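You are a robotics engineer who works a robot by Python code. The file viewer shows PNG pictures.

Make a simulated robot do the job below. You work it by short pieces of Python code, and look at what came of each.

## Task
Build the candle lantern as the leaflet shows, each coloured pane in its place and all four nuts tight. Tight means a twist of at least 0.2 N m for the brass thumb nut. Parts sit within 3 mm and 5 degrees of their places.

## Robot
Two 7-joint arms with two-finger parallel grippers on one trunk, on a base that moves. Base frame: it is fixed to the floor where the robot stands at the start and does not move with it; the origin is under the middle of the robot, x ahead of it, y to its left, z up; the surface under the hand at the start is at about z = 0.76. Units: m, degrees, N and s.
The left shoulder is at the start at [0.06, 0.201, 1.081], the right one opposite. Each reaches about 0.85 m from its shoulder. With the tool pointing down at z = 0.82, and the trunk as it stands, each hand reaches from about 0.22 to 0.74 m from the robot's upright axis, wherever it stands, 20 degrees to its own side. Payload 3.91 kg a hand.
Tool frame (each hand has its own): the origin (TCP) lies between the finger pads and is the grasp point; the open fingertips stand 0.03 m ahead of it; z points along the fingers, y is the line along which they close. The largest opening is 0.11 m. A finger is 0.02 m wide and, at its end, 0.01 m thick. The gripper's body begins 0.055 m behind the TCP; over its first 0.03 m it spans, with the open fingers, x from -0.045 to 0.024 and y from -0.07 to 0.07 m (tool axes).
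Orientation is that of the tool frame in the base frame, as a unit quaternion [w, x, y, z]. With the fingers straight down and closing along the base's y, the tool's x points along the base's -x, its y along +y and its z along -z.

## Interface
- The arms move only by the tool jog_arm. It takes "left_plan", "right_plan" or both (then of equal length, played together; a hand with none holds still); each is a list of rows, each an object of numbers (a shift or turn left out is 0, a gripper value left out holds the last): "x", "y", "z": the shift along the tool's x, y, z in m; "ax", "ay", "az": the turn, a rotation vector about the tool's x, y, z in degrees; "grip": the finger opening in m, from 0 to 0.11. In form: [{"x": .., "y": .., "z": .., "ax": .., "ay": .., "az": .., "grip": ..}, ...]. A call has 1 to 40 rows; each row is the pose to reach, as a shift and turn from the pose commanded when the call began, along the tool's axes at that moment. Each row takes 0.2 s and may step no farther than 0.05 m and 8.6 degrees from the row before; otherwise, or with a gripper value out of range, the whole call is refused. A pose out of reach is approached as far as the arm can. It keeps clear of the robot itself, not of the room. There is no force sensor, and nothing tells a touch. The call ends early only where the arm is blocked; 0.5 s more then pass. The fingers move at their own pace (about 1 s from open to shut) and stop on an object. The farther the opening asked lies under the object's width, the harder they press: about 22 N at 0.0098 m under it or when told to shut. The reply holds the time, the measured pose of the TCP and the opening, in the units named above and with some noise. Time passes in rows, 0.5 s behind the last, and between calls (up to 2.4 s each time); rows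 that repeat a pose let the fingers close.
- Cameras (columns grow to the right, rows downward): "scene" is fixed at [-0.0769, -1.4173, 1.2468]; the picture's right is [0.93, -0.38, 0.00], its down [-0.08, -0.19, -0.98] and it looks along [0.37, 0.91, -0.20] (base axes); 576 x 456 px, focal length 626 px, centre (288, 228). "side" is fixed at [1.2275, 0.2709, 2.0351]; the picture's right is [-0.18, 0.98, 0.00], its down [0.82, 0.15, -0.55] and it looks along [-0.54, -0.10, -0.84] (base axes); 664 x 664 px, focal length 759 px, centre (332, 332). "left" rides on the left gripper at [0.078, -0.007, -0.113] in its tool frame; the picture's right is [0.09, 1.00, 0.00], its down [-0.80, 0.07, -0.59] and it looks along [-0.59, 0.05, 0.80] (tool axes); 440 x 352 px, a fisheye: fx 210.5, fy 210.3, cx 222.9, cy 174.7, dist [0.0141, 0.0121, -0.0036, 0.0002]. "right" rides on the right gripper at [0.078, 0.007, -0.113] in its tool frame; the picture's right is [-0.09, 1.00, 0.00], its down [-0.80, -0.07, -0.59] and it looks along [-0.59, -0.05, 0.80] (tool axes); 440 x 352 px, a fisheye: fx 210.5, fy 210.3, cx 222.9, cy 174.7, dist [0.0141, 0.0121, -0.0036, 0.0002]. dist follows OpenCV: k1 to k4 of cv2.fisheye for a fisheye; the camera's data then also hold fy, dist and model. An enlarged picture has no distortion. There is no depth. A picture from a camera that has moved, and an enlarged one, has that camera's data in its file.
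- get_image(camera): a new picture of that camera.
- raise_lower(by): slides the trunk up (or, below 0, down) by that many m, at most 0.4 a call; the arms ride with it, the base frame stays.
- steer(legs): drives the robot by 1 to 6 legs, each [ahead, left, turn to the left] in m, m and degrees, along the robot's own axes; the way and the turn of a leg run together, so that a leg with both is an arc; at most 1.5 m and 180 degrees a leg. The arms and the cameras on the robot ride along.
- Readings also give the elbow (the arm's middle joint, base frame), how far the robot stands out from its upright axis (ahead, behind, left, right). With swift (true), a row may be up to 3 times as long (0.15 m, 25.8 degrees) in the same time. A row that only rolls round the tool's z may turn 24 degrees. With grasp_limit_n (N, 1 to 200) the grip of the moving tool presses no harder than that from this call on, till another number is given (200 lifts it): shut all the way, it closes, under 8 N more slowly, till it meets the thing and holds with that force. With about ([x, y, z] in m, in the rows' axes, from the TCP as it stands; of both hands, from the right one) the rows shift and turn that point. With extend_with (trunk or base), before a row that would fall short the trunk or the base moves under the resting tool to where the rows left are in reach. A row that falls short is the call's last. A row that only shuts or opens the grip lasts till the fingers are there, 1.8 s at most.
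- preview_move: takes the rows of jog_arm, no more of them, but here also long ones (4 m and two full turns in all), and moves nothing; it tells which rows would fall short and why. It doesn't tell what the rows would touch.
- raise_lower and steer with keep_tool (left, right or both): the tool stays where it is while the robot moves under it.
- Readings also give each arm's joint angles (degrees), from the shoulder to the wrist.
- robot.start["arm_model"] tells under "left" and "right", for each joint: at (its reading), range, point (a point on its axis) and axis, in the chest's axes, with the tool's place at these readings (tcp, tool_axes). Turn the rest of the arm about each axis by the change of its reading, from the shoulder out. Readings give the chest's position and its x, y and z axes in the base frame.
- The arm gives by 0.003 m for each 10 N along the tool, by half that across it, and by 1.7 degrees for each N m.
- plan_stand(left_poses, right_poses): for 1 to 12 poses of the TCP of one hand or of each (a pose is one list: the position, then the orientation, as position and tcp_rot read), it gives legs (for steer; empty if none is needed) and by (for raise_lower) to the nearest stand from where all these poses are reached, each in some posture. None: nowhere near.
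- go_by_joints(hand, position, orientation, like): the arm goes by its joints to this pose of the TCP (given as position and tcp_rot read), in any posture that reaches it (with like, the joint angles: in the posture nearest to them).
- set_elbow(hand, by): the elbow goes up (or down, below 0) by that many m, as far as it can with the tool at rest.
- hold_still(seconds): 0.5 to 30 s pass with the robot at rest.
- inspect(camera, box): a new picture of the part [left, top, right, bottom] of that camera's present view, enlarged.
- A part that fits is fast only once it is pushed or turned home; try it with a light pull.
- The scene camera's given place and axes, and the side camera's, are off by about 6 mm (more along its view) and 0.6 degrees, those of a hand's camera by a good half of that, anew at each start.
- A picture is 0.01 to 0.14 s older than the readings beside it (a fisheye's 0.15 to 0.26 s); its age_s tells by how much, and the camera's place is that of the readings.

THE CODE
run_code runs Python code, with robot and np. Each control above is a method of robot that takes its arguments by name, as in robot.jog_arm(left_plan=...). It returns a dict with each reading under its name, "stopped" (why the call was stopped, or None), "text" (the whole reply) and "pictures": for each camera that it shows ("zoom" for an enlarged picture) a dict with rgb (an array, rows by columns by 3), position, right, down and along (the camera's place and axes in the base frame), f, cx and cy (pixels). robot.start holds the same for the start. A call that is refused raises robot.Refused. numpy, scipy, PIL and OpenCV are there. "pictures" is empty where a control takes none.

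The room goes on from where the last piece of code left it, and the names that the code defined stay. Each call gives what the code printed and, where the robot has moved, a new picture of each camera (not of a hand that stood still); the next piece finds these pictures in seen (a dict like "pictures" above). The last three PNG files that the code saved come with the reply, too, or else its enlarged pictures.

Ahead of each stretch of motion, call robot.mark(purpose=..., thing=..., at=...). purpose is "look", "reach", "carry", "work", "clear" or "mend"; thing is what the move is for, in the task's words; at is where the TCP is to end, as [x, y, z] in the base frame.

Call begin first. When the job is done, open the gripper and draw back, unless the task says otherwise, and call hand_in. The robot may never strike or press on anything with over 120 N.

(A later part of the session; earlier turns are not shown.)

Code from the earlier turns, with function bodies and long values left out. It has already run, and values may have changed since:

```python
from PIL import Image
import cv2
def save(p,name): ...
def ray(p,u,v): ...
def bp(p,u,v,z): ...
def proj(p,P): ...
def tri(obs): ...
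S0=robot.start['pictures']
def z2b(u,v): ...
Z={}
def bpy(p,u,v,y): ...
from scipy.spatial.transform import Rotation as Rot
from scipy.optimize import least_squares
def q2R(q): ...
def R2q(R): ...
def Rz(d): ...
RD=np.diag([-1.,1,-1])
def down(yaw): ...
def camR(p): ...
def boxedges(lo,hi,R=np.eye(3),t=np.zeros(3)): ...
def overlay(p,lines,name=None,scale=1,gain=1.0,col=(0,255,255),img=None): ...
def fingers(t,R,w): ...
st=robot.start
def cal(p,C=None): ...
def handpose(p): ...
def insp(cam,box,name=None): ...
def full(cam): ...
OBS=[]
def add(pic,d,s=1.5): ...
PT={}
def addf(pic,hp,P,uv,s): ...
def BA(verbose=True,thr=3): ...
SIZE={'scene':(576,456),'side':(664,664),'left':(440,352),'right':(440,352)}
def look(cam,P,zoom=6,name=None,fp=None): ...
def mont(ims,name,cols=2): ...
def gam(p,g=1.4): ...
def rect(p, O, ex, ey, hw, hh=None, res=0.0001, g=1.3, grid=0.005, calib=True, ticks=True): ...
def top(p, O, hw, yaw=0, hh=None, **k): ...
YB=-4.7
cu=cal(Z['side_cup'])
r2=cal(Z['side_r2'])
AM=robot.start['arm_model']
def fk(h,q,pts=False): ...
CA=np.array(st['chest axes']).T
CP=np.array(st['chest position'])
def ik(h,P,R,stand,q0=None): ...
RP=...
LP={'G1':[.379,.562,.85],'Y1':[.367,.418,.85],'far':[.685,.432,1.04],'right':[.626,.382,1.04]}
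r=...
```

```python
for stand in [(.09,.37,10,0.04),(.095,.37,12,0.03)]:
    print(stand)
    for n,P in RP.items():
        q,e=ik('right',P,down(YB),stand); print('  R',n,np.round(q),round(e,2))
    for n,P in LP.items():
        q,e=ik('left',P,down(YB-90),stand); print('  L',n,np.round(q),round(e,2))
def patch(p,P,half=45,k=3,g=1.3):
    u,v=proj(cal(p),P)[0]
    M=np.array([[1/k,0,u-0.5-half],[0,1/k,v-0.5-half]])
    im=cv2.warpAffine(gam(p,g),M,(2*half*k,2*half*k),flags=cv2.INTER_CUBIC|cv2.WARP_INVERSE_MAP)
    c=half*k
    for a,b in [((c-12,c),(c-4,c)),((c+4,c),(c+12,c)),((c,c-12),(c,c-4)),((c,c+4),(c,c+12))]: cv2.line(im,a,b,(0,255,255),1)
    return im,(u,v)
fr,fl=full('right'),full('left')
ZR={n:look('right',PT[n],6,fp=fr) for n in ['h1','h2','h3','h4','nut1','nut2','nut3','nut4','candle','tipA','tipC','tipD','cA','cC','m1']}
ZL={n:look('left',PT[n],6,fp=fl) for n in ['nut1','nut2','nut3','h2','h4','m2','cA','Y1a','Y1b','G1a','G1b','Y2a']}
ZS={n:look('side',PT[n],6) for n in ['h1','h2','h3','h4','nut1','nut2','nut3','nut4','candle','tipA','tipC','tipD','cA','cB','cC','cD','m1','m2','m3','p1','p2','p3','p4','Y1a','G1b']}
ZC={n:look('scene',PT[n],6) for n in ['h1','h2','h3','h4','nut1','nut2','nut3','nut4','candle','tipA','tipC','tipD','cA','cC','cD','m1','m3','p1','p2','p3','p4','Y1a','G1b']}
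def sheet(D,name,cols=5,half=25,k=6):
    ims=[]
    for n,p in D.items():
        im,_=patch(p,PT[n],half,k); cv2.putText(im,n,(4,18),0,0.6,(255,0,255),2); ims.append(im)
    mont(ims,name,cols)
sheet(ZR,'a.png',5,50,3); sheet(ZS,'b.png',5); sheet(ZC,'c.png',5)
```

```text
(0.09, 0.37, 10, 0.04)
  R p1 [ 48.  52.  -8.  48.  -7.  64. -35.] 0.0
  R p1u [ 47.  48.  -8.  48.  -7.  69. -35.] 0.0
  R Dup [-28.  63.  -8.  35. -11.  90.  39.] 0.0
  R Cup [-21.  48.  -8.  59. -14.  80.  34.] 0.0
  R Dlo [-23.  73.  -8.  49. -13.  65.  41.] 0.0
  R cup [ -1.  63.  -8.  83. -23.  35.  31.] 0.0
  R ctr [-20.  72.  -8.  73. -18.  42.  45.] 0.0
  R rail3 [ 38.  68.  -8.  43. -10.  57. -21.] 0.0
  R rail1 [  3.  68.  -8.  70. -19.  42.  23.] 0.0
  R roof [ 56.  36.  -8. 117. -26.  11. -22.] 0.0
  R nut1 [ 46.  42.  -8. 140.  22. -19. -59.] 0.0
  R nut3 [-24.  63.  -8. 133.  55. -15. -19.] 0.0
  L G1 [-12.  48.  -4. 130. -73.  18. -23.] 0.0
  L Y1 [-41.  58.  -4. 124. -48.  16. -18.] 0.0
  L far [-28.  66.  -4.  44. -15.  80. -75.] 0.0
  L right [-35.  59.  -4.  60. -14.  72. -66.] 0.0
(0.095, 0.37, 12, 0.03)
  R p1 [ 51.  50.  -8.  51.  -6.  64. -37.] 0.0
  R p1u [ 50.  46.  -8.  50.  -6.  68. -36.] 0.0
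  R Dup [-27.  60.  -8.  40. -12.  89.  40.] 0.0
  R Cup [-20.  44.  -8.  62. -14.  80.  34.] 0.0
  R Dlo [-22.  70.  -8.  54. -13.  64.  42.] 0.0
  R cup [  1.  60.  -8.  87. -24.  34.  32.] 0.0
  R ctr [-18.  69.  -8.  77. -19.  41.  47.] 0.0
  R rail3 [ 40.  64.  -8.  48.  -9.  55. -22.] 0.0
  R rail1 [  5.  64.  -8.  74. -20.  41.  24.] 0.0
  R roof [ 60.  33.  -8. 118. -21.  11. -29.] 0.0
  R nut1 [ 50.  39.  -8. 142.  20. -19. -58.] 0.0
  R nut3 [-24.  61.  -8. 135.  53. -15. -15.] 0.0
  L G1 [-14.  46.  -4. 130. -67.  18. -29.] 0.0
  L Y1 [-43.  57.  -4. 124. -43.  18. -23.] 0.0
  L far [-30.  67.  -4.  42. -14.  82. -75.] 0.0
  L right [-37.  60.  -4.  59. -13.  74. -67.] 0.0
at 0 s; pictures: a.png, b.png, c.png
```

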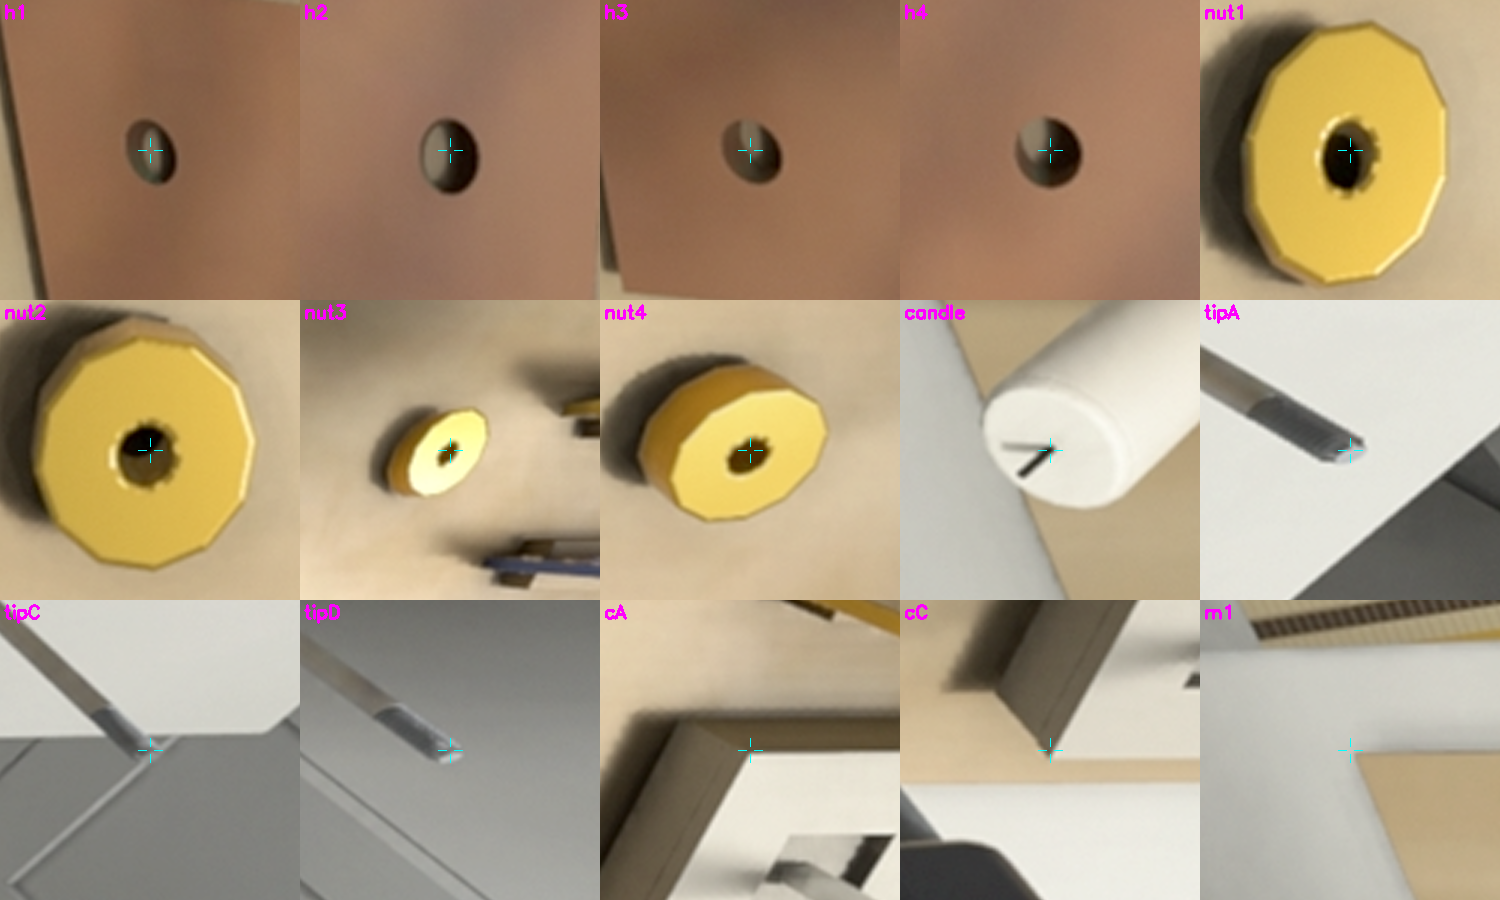

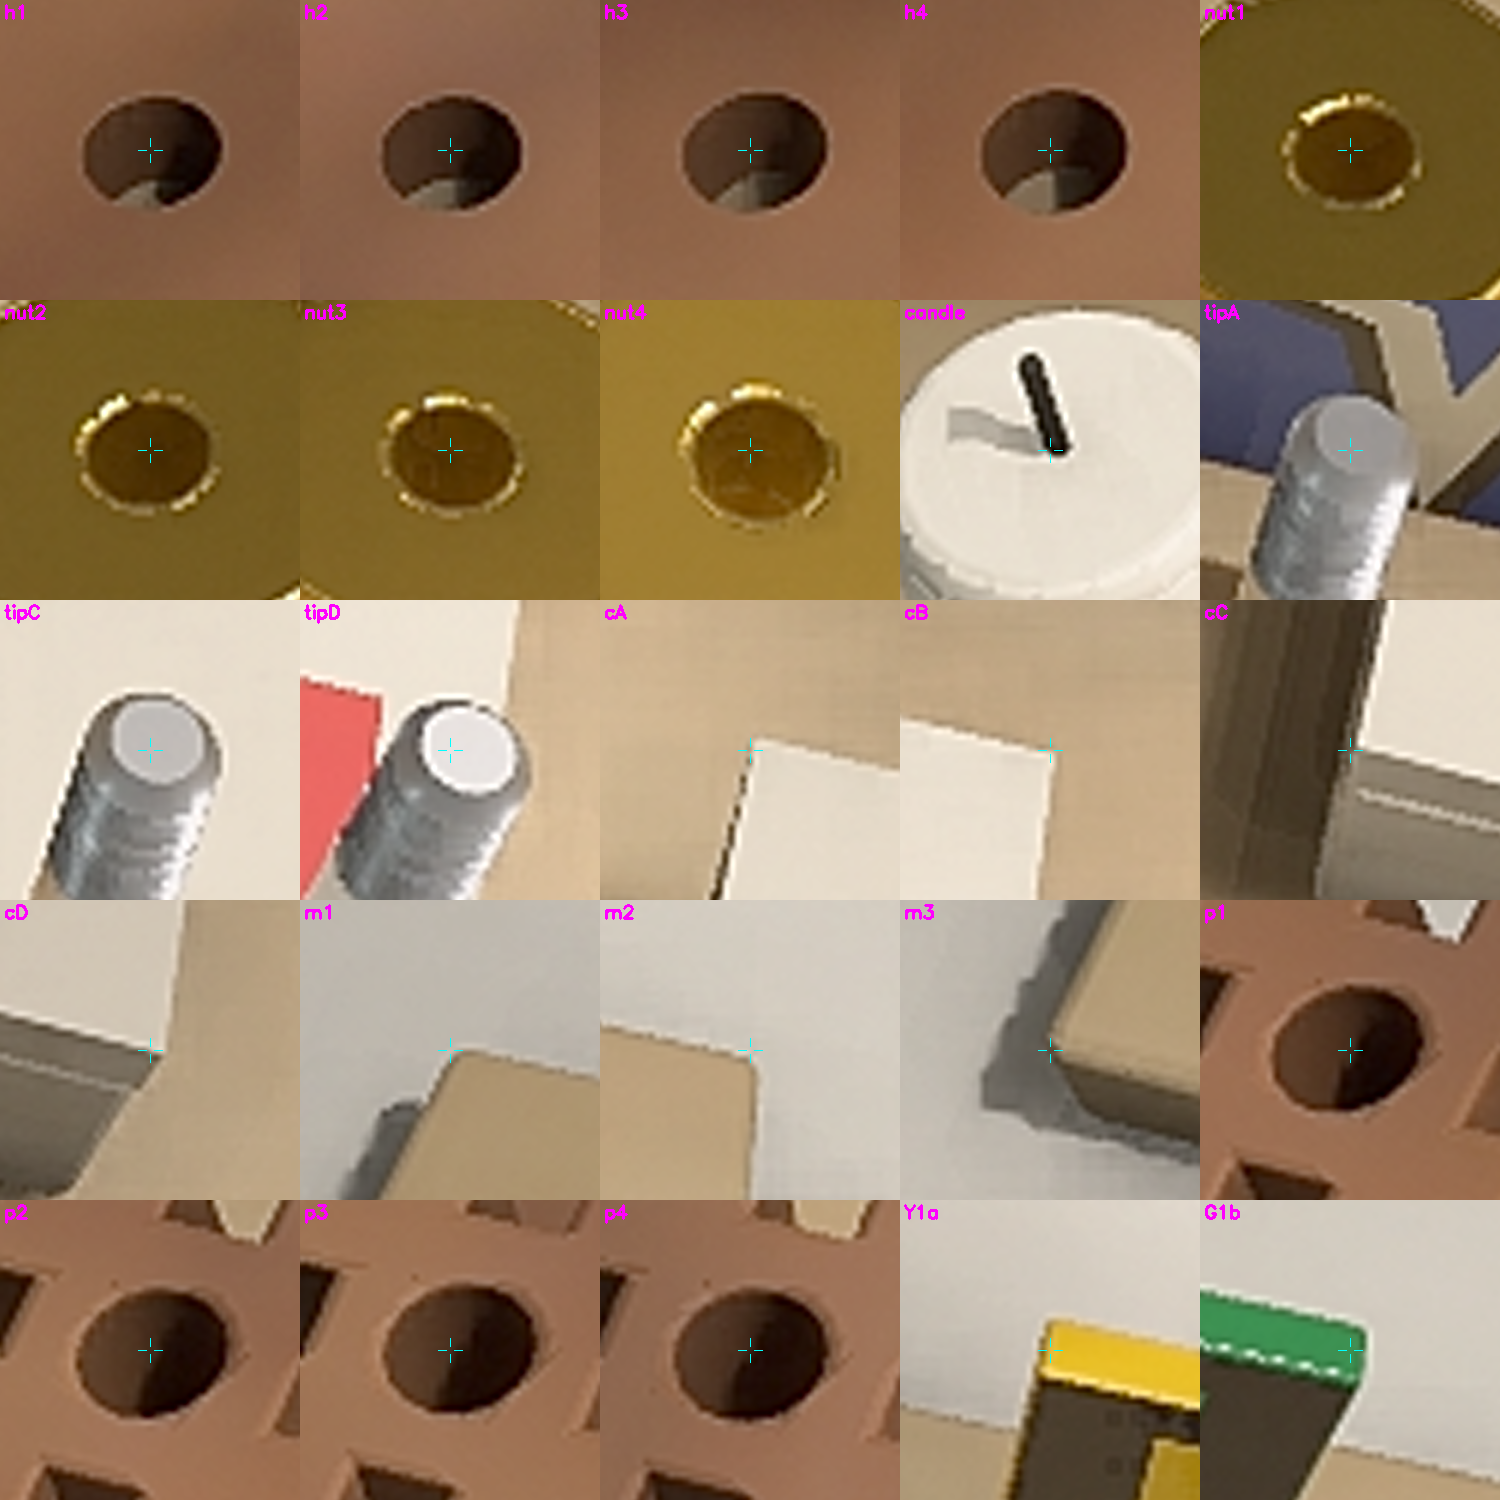

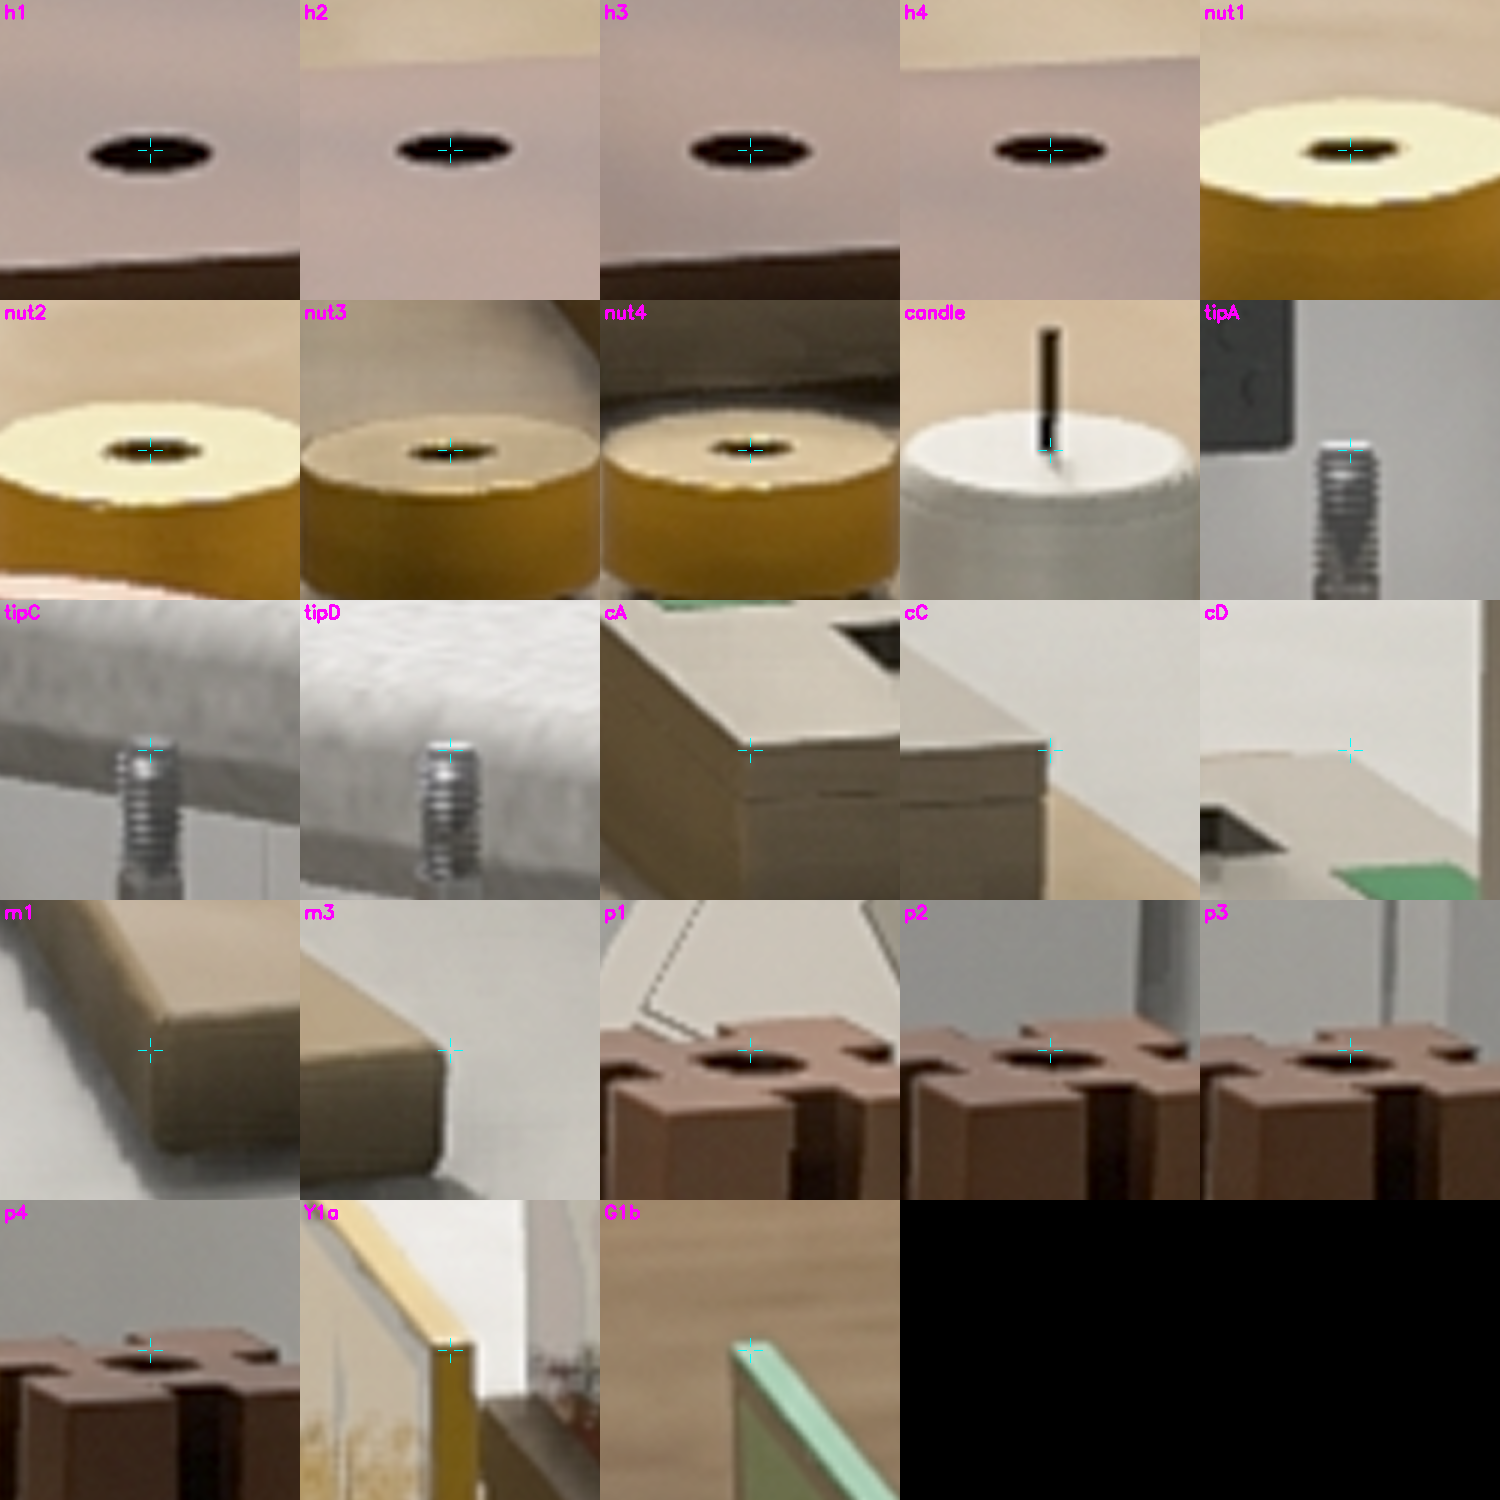

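```python
def picks(D,d,k,s,cell=300,commit=True):
    new=[]
    for n,(x,y) in d.items():
        p=D[n]; u,v=proj(cal(p),PT[n])[0]
        new.append((p,n,u+(x%cell-cell/2)/k,v+(y%cell-cell/2)/k,s))
    return new
N=picks(ZR,dict(h1=(151,152),h2=(450,155),h3=(752,151),h4=(1049,152),nut1=(1347,154),nut2=(146,454),nut3=(448,453),nut4=(749,456),candle=(1051,451),tipA=(1351,452),tipD=(451,753),cA=(749,755),cC=(1051,760),m1=(1354,752)),3,0.7)
N+=picks(ZS,dict(h1=(152,152),h2=(452,153),h3=(755,151),h4=(1054,151),nut1=(1352,152),nut2=(149,453),nut3=(453,455),nut4=(759,457),candle=(1058,450),tipA=(1360,440),tipC=(157,741),tipD=(470,749),cA=(756,736),cB=(1056,754),cC=(1355,745),cD=(164,1054),m1=(457,1047),m2=(758,1057),m3=(1046,1044),p1=(1347,1048),p2=(151,1353),p3=(459,1349),p4=(750,1354),Y1a=(1044,1349),G1b=(1365,1355)),6,0.5)
N+=picks(ZC,dict(h1=(151,153),h2=(455,148),h3=(751,150),h4=(1051,149),nut1=(1352,150),nut2=(153,451),nut3=(452,452),nut4=(751,448),candle=(1048,451),tipA=(1346,444),tipC=(150,743),tipD=(450,744),cA=(744,745),cC=(1048,742),cD=(1346,752),m1=(160,1020),m3=(446,1047),p1=(751,1062),p2=(1049,1059),p3=(1346,1061),p4=(149,1363),Y1a=(453,1345),G1b=(752,1345)),6,0.5)
have={(o[0]['cam'],o[1]) for o in N}
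OBS[:]=[o for o in OBS if (o[0]['cam'],o[1]) not in have]+N
BA(); PT['tipB']=PT['tipA']+PT['tipD']-PT['tipC']
sheet(ZL,'a.png',4,50,3)
for n in ['tipA','tipB','tipC','tipD','cA','cB','cC','cD','ctr','h1','h2','h3','h4','p1','p2','p3','p4','cup','candle','m1','m2','m3']: print(n,PT[n])
```

```text
rms 0.478696843080468
scene [-9.8809 -1.7142 -3.7048] [ 0.2332  0.575  -0.4406]
side [ 1.5485 -3.7867 16.0587] [ 0.1745  0.034  -0.1766]
left [ 1.6753  0.8561 -2.8635] [0.1879 0.0216 0.0524]
right [ 1.6954 -3.7109 -1.6843] [ 0.355  -0.0326  0.1176]
f scene [ 0.    -0.063  0.03 ] [-1.2 -0.7]
f scene [0.    0.055 0.03 ] [-1.1 -0.8]
f scene [ 0.    -0.063  0.03 ] [ 0.7 -0.5]
f side [-0.01  -0.055  0.03 ] [ 0.9 -0.5]
f side [-0.01   0.055  0.03 ] [-3.2 -1.1]
f side [-0.01  -0.055  0.03 ] [2.  1.8]
f side [-0.01   0.055  0.03 ] [-2.3  0.1]
f right [ 0.01  -0.055  0.03 ] [ 1.1 -4. ]
f right [0.01  0.055 0.03 ] [-0.4 -3.3]
f left [ 0.01  -0.055  0.03 ] [3.9 3.1]
f left [0.01  0.055 0.03 ] [1.5 0.1]
tipA [0.5716 0.3868 0.9642]
tipB [0.5806 0.4962 0.9641]
tipC [0.6807 0.3777 0.9641]
tipD [0.6897 0.4871 0.964 ]
cA [0.5392 0.3591 0.7919]
cB [0.5535 0.5278 0.7923]
cC [0.7079 0.3452 0.7918]
cD [0.7219 0.514  0.7915]
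ctr [0.6303 0.4365 0.792 ]
h1 [ 0.3254 -0.1142  0.7779]
h2 [ 0.3462 -0.0065  0.7777]
h3 [ 0.433  -0.135   0.7779]
h4 [ 0.4538 -0.0274  0.7777]
p1 [ 0.6184 -0.2226  0.9275]
p2 [ 0.6242 -0.1531  0.9274]
p3 [ 0.6303 -0.0836  0.9274]
p4 [ 0.6359 -0.014   0.9271]
cup [0.651  0.2667 0.7928]
candle [ 0.4903 -0.202   0.8449]
m1 [ 0.2673 -0.2428  0.7699]
m2 [0.3416 0.6502 0.7675]
m3 [ 0.6834 -0.2778  0.7697]
at 0 s; pictures: a.png
```

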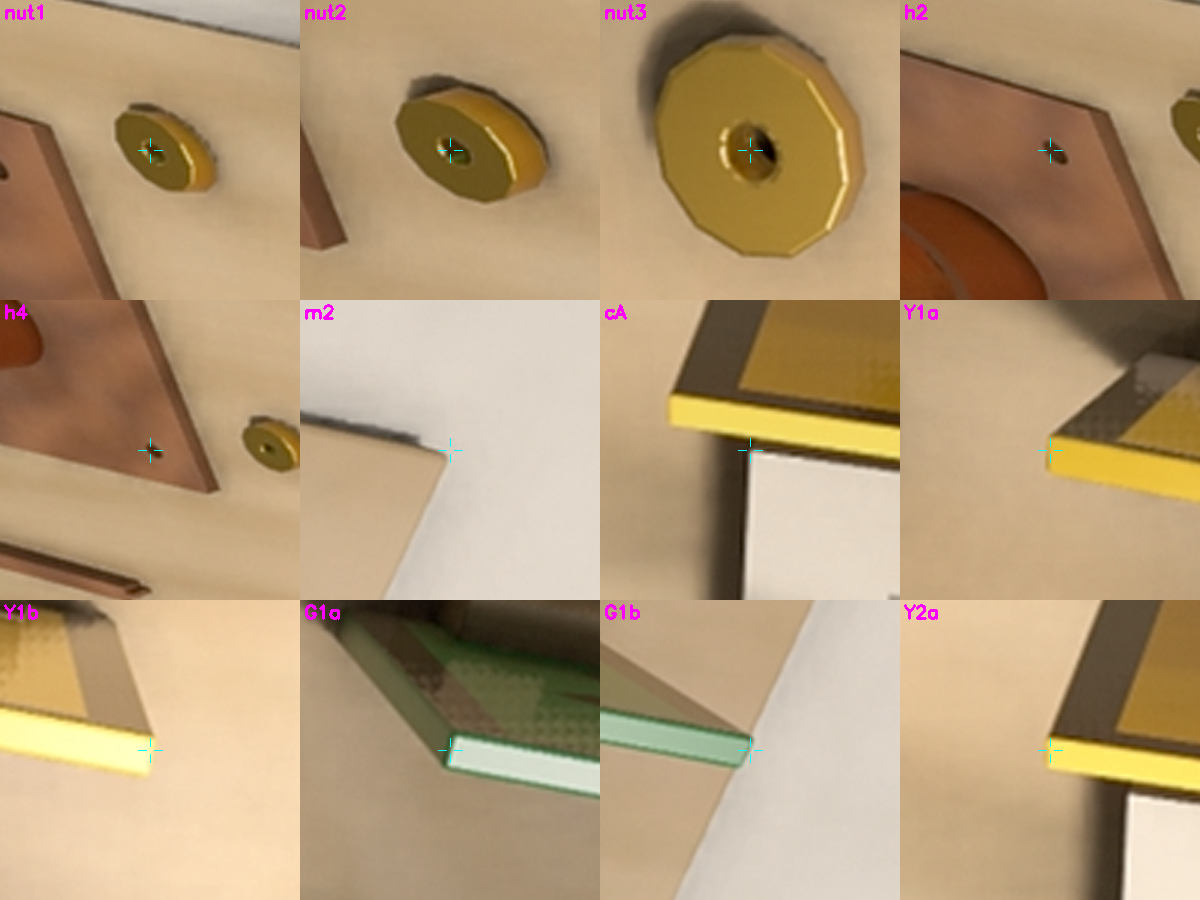

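```python
N=picks(ZL,dict(nut1=(154,152),nut2=(455,152),nut3=(751,152),h2=(1056,154),h4=(153,451),m2=(449,456),cA=(749,453),Y1a=(1048,453),Y1b=(151,755),G1a=(449,751),G1b=(747,752),Y2a=(1048,753)),3,0.7)
have={(o[0]['cam'],o[1]) for o in N}
OBS[:]=[o for o in OBS if (o[0]['cam'],o[1]) not in have]+N
BA(False)
LOG=[]
def rec(r):
    d={k:v for k,v in r.items() if k not in('pictures','text')}
    for h in('left','right'): d[h+'_pose']=handpose(full(h))
    LOG.append(d); return d
robot.mark(purpose='reach',thing='candle cup',at=[0.651,0.267,0.81])
r=robot.raise_lower(by=0.035); print(r['stopped']); d=rec(r); print(d['left_pose'][0],d['right_pose'][0])
v=Rz(-5)@[0.092,0.37,0]
r=robot.steer(legs=[[float(v[0]),float(v[1]),10.0]]); print(r['text']); d=rec(r)
for h in('left','right'): print(d[h+'_pose'][0],Rot.from_matrix(d[h+'_pose'][1]@RD.T).as_euler('xyz',degrees=True))
```

```text
None
[0.3907 0.4407 1.0837] [0.44   0.0138 1.0795]
time_s: 3.6
left_position: [0.4058, 0.8701, 1.0844]
left_tcp_rot: [0.002, -0.083, 0.997, 0.0]
left_gripper_width: 0.1101
left_joint angles: [23.1, 12.0, -3.5, 94.5, -18.8, 65.3, -20.0]
left_elbow: [0.1605, 0.7279, 1.4156]
right_position: [0.5285, 0.4559, 1.0788]
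right_tcp_rot: [0.001, -0.084, 0.996, 0.0]
right_gripper_width: 0.1099
right_joint angles: [-39.0, 38.3, -7.9, 87.9, -13.1, 65.5, 38.9]
right_elbow: [0.3373, 0.2411, 1.4069]
trunk travel left (down, up): [-0.559, 0.031]
robot x, y, heading: [0.0919, 0.3717, 9.4]
stands out: [0.497, 0.287, 0.509, 0.296]
chest position: [0.0918, 0.3731, 1.1186]
chest axes: [[0.9861, 0.1664, -0.0004], [-0.1664, 0.986, -0.0019], [0.0, 0.0019, 1.0]]
[0.4057 0.8695 1.0845] [-0.1394  0.0588  9.5226]
[0.5258 0.4557 1.0792] [-0.0695  0.1891  9.4991]
at 4 s; pictures: scene, right, left, side
```

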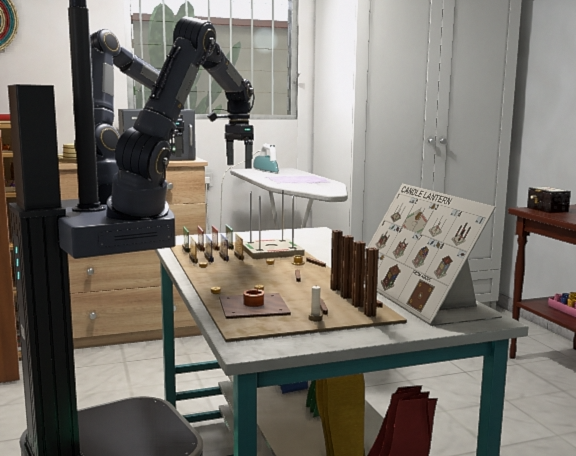

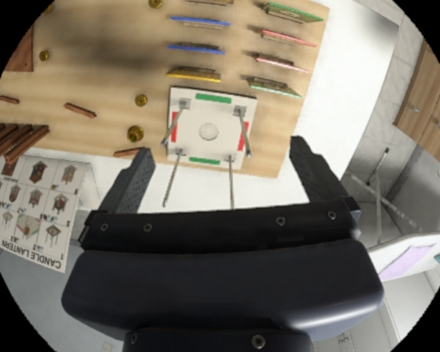

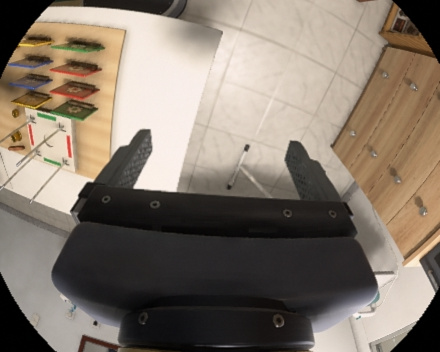

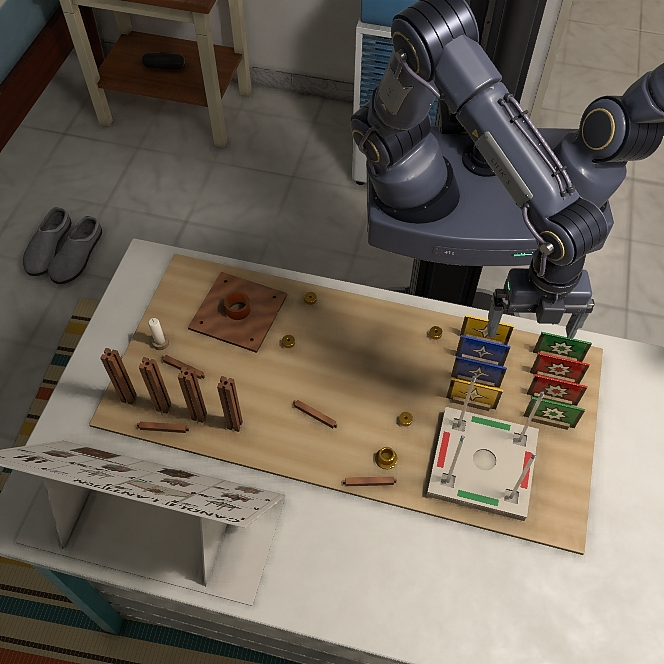

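```python
fr,fl=full('right'),full('left')
print(handpose(fr)[0],handpose(fl)[0])
Z2={n:look('right',PT[n],6,fp=fr) for n in ['tipA','tipB','tipC','tipD','cA','cB','cC','cD','nut2','nut3','nut4','cup','Y2a','Y2b','G2a','G2b','G1a','G1b','h4','p4']}
sheet(Z2,'a.png',5,50,3)
Z3={n:look('left',PT[n],6,fp=fl) for n in ['tipA','tipB','tipC','tipD','cB','cD','m2','G1b','G2b','R1b']}
Z4={n:look('scene',PT[n],6) for n in ['tipB']}; Z5={n:look('side',PT[n],6) for n in ['tipB']}
sheet(Z3,'b.png',5,50,3)
mont([patch(Z4['tipB'],PT['tipB'],25,6)[0],patch(Z5['tipB'],PT['tipB'],25,6)[0]],'c.png')
```

```text
[0.5258 0.4557 1.0792] [0.4057 0.8695 1.0845]
at 4 s; pictures: a.png, b.png, c.png
```

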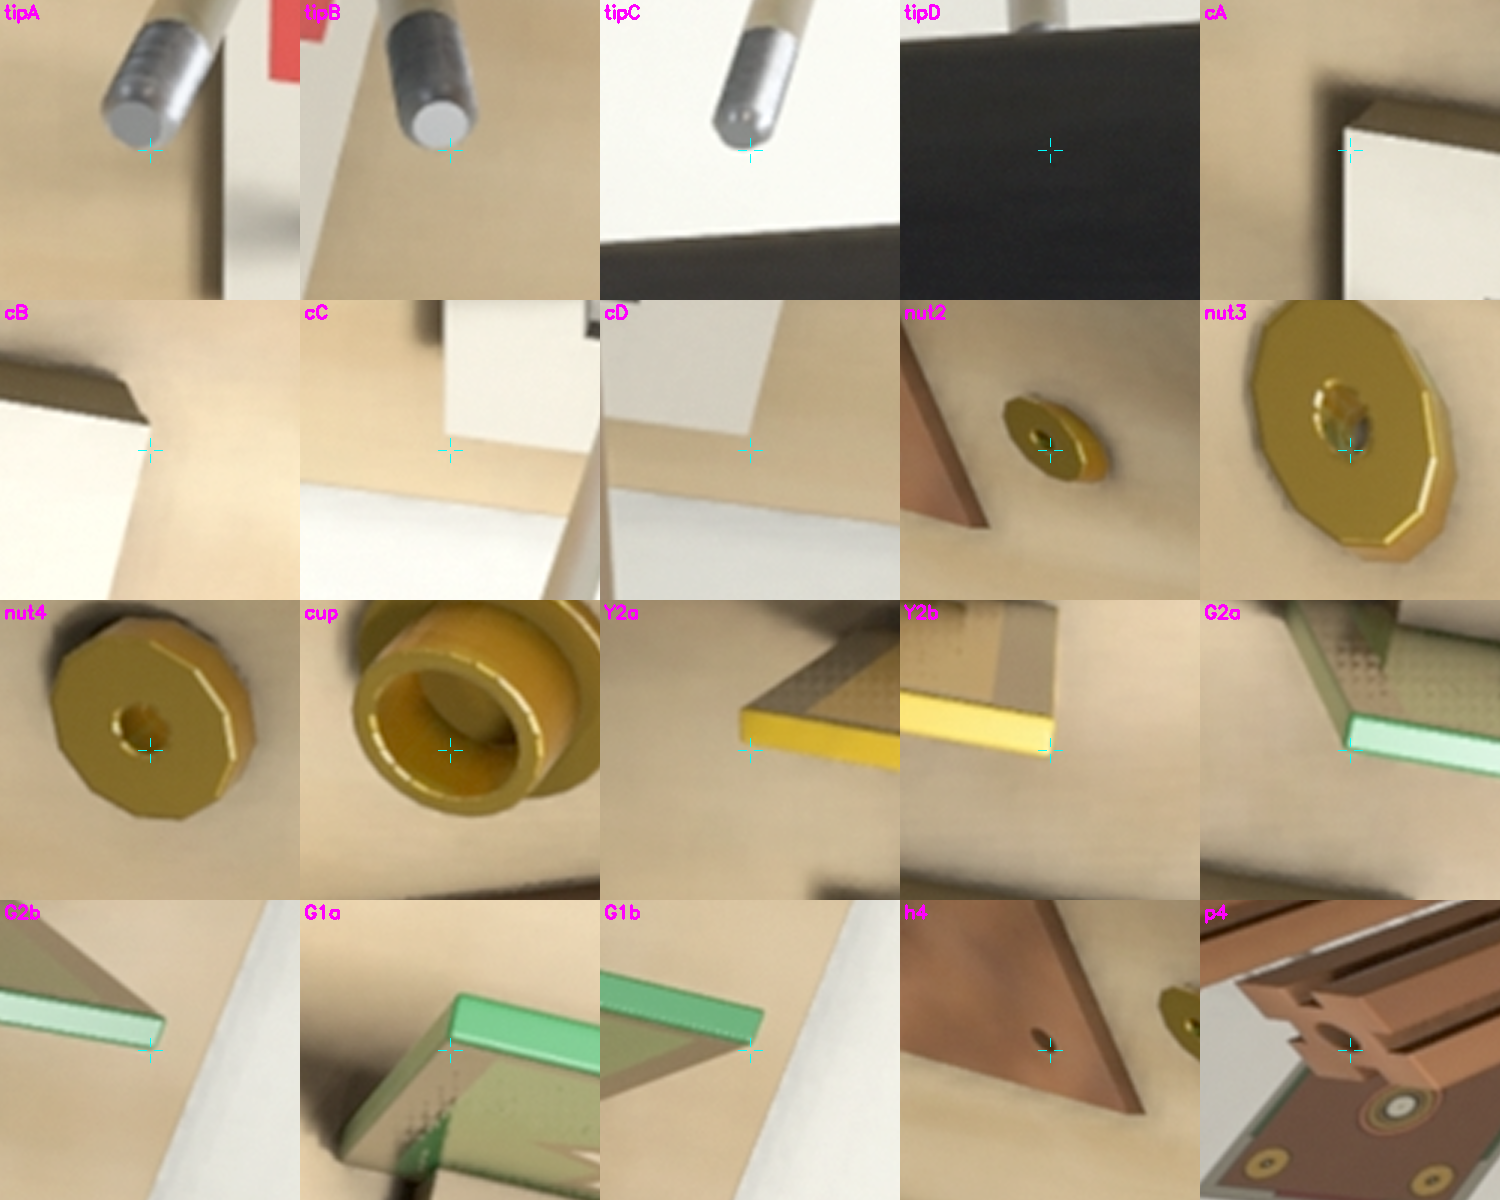

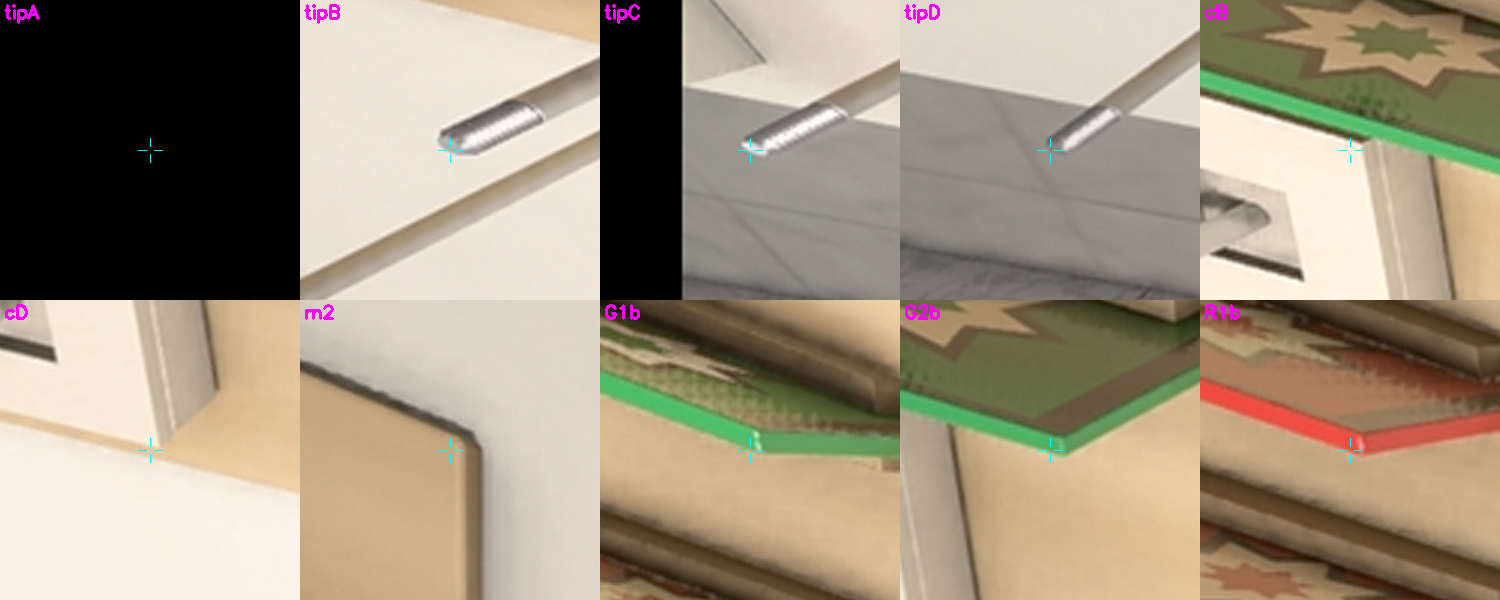

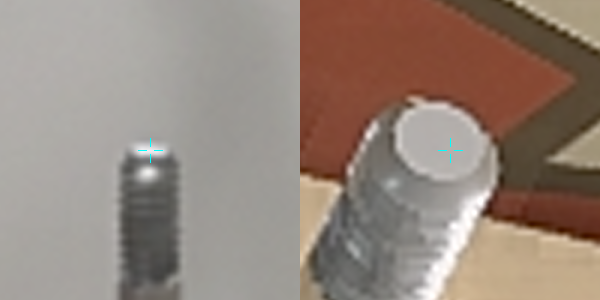

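```python
N2=picks(Z2,dict(tipA=(132,123),tipB=(436,125),tipC=(738,131),cA=(1345,127),cB=(151,425),cC=(443,434),cD=(749,436),nut2=(1042,439),nut3=(1341,418),nut4=(141,729),cup=(449,731),Y2a=(741,726),Y2b=(1053,738),G2a=(1349,730),G2b=(160,1032),G1a=(454,1016),G1b=(758,1026),h4=(1041,1039),p4=(1331,1037)),3,0.7)
N3=picks(Z3,dict(tipB=(446,144),tipC=(750,149),tipD=(1052,146),cD=(160,446),G1b=(758,441),G2b=(1063,446),R1b=(1362,443)),3,1.0)
N4=picks(Z4,dict(tipB=(151,149)),6,.5)+picks(Z5,dict(tipB=(441,141)),6,.5)
OBS[:]=[o for o in OBS if o[1]!='tipB']+N2+N3+N4
BA()
for n in ['tipA','tipB','tipC','tipD','cA','cB','cC','cD','ctr','h1','h2','h3','h4','p1','p2','p3','p4','cup','candle','m1','m2','m3']: print(n,PT[n])
```

```text
rms 0.6715402321443842
scene [-1.1838 -2.7511  0.2543] [ 0.2251  0.2931 -0.5852]
side [ 3.5626 -7.0048 17.5891] [ 0.0291 -0.0547 -0.4007]
left [ 1.6412 -0.3827 -4.1407] [ 0.0798  0.0264 -0.1296]
right [ 2.0312 -3.5455 -0.5833] [ 0.1824  0.1247 -0.1649]
out left G1b [-3.1352 -0.5456]
f scene [ 0.    -0.063  0.03 ] [-3.8  0.3]
f scene [0.    0.055 0.03 ] [-2.6 -0.1]
f scene [ 0.    -0.063  0.03 ] [ 1.3 -0.7]
f side [-0.01  -0.055  0.03 ] [ 1.7 -3.5]
f side [-0.01   0.055  0.03 ] [-2.2 -2.5]
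f side [-0.01  -0.055  0.03 ] [4.6 4.6]
f side [-0.01   0.055  0.03 ] [0.8 4.6]
f right [ 0.01  -0.055  0.03 ] [ -5.6 -10.7]
f right [0.01  0.055 0.03 ] [-1.9 -6.8]
f left [ 0.01  -0.055  0.03 ] [7.2 9.3]
f left [0.01  0.055 0.03 ] [-0.3  7.7]
tipA [0.5706 0.3867 0.9646]
tipB [0.5791 0.4958 0.9647]
tipC [0.6795 0.3782 0.9646]
tipD [0.6879 0.4875 0.9645]
cA [0.5387 0.3591 0.7925]
cB [0.5518 0.5279 0.7922]
cC [0.7072 0.346  0.7927]
cD [0.7204 0.5148 0.7922]
ctr [0.6293 0.4368 0.7926]
h1 [ 0.3281 -0.114   0.7785]
h2 [ 0.3482 -0.0066  0.7783]
h3 [ 0.4355 -0.1343  0.7787]
h4 [ 0.4557 -0.027   0.7785]
p1 [ 0.6206 -0.2212  0.9285]
p2 [ 0.626  -0.1519  0.9283]
p3 [ 0.6316 -0.0824  0.9283]
p4 [ 0.6368 -0.0131  0.928 ]
cup [0.6507 0.2683 0.7931]
candle [ 0.4929 -0.2009  0.8457]
m1 [ 0.2707 -0.2425  0.7704]
m2 [0.3408 0.6489 0.7689]
m3 [ 0.686  -0.2758  0.771 ]
at 4 s; pictures: none, as the robot has not moved
```

```python
t,R=handpose(fr)
Z['side_rg2']=look('side',t+R@[0,0,-.03],6); Z['scene_rg2']=look('scene',t+R@[0,0,-.03],6)
def up(p,k,g=1.8): return cv2.resize(gam(p,g),None,fx=k,fy=k,interpolation=cv2.INTER_CUBIC)
Image.fromarray(up(Z['side_rg2'],2)).save('a.png'); Image.fromarray(up(Z['scene_rg2'],2,2.0)).save('b.png'); Image.fromarray(up(Z['side_rg'],2)).save('c.png')
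for d in LOG:
    for h in('left','right'):
        t,R=d[h+'_pose']; print(h,(np.array(d[h+'_position'])-t)*1000,np.degrees(Rot.from_matrix(q2R(d[h+'_tcp_rot'])@R.T).as_rotvec()))
```

```text
left [ 0.4061 -0.6187  0.2842] [-0.1278 -0.1676 -0.1282]
right [ 2.1302 -1.6168 -1.2594] [ 0.1524 -0.232  -0.0127]
left [ 0.1019  0.5828 -0.1033] [ 0.1663 -0.2633 -0.0047]
right [ 2.66    0.2283 -0.3517] [ 0.1094 -0.2892  0.1424]
at 4 s; pictures: a.png, b.png, c.png
```

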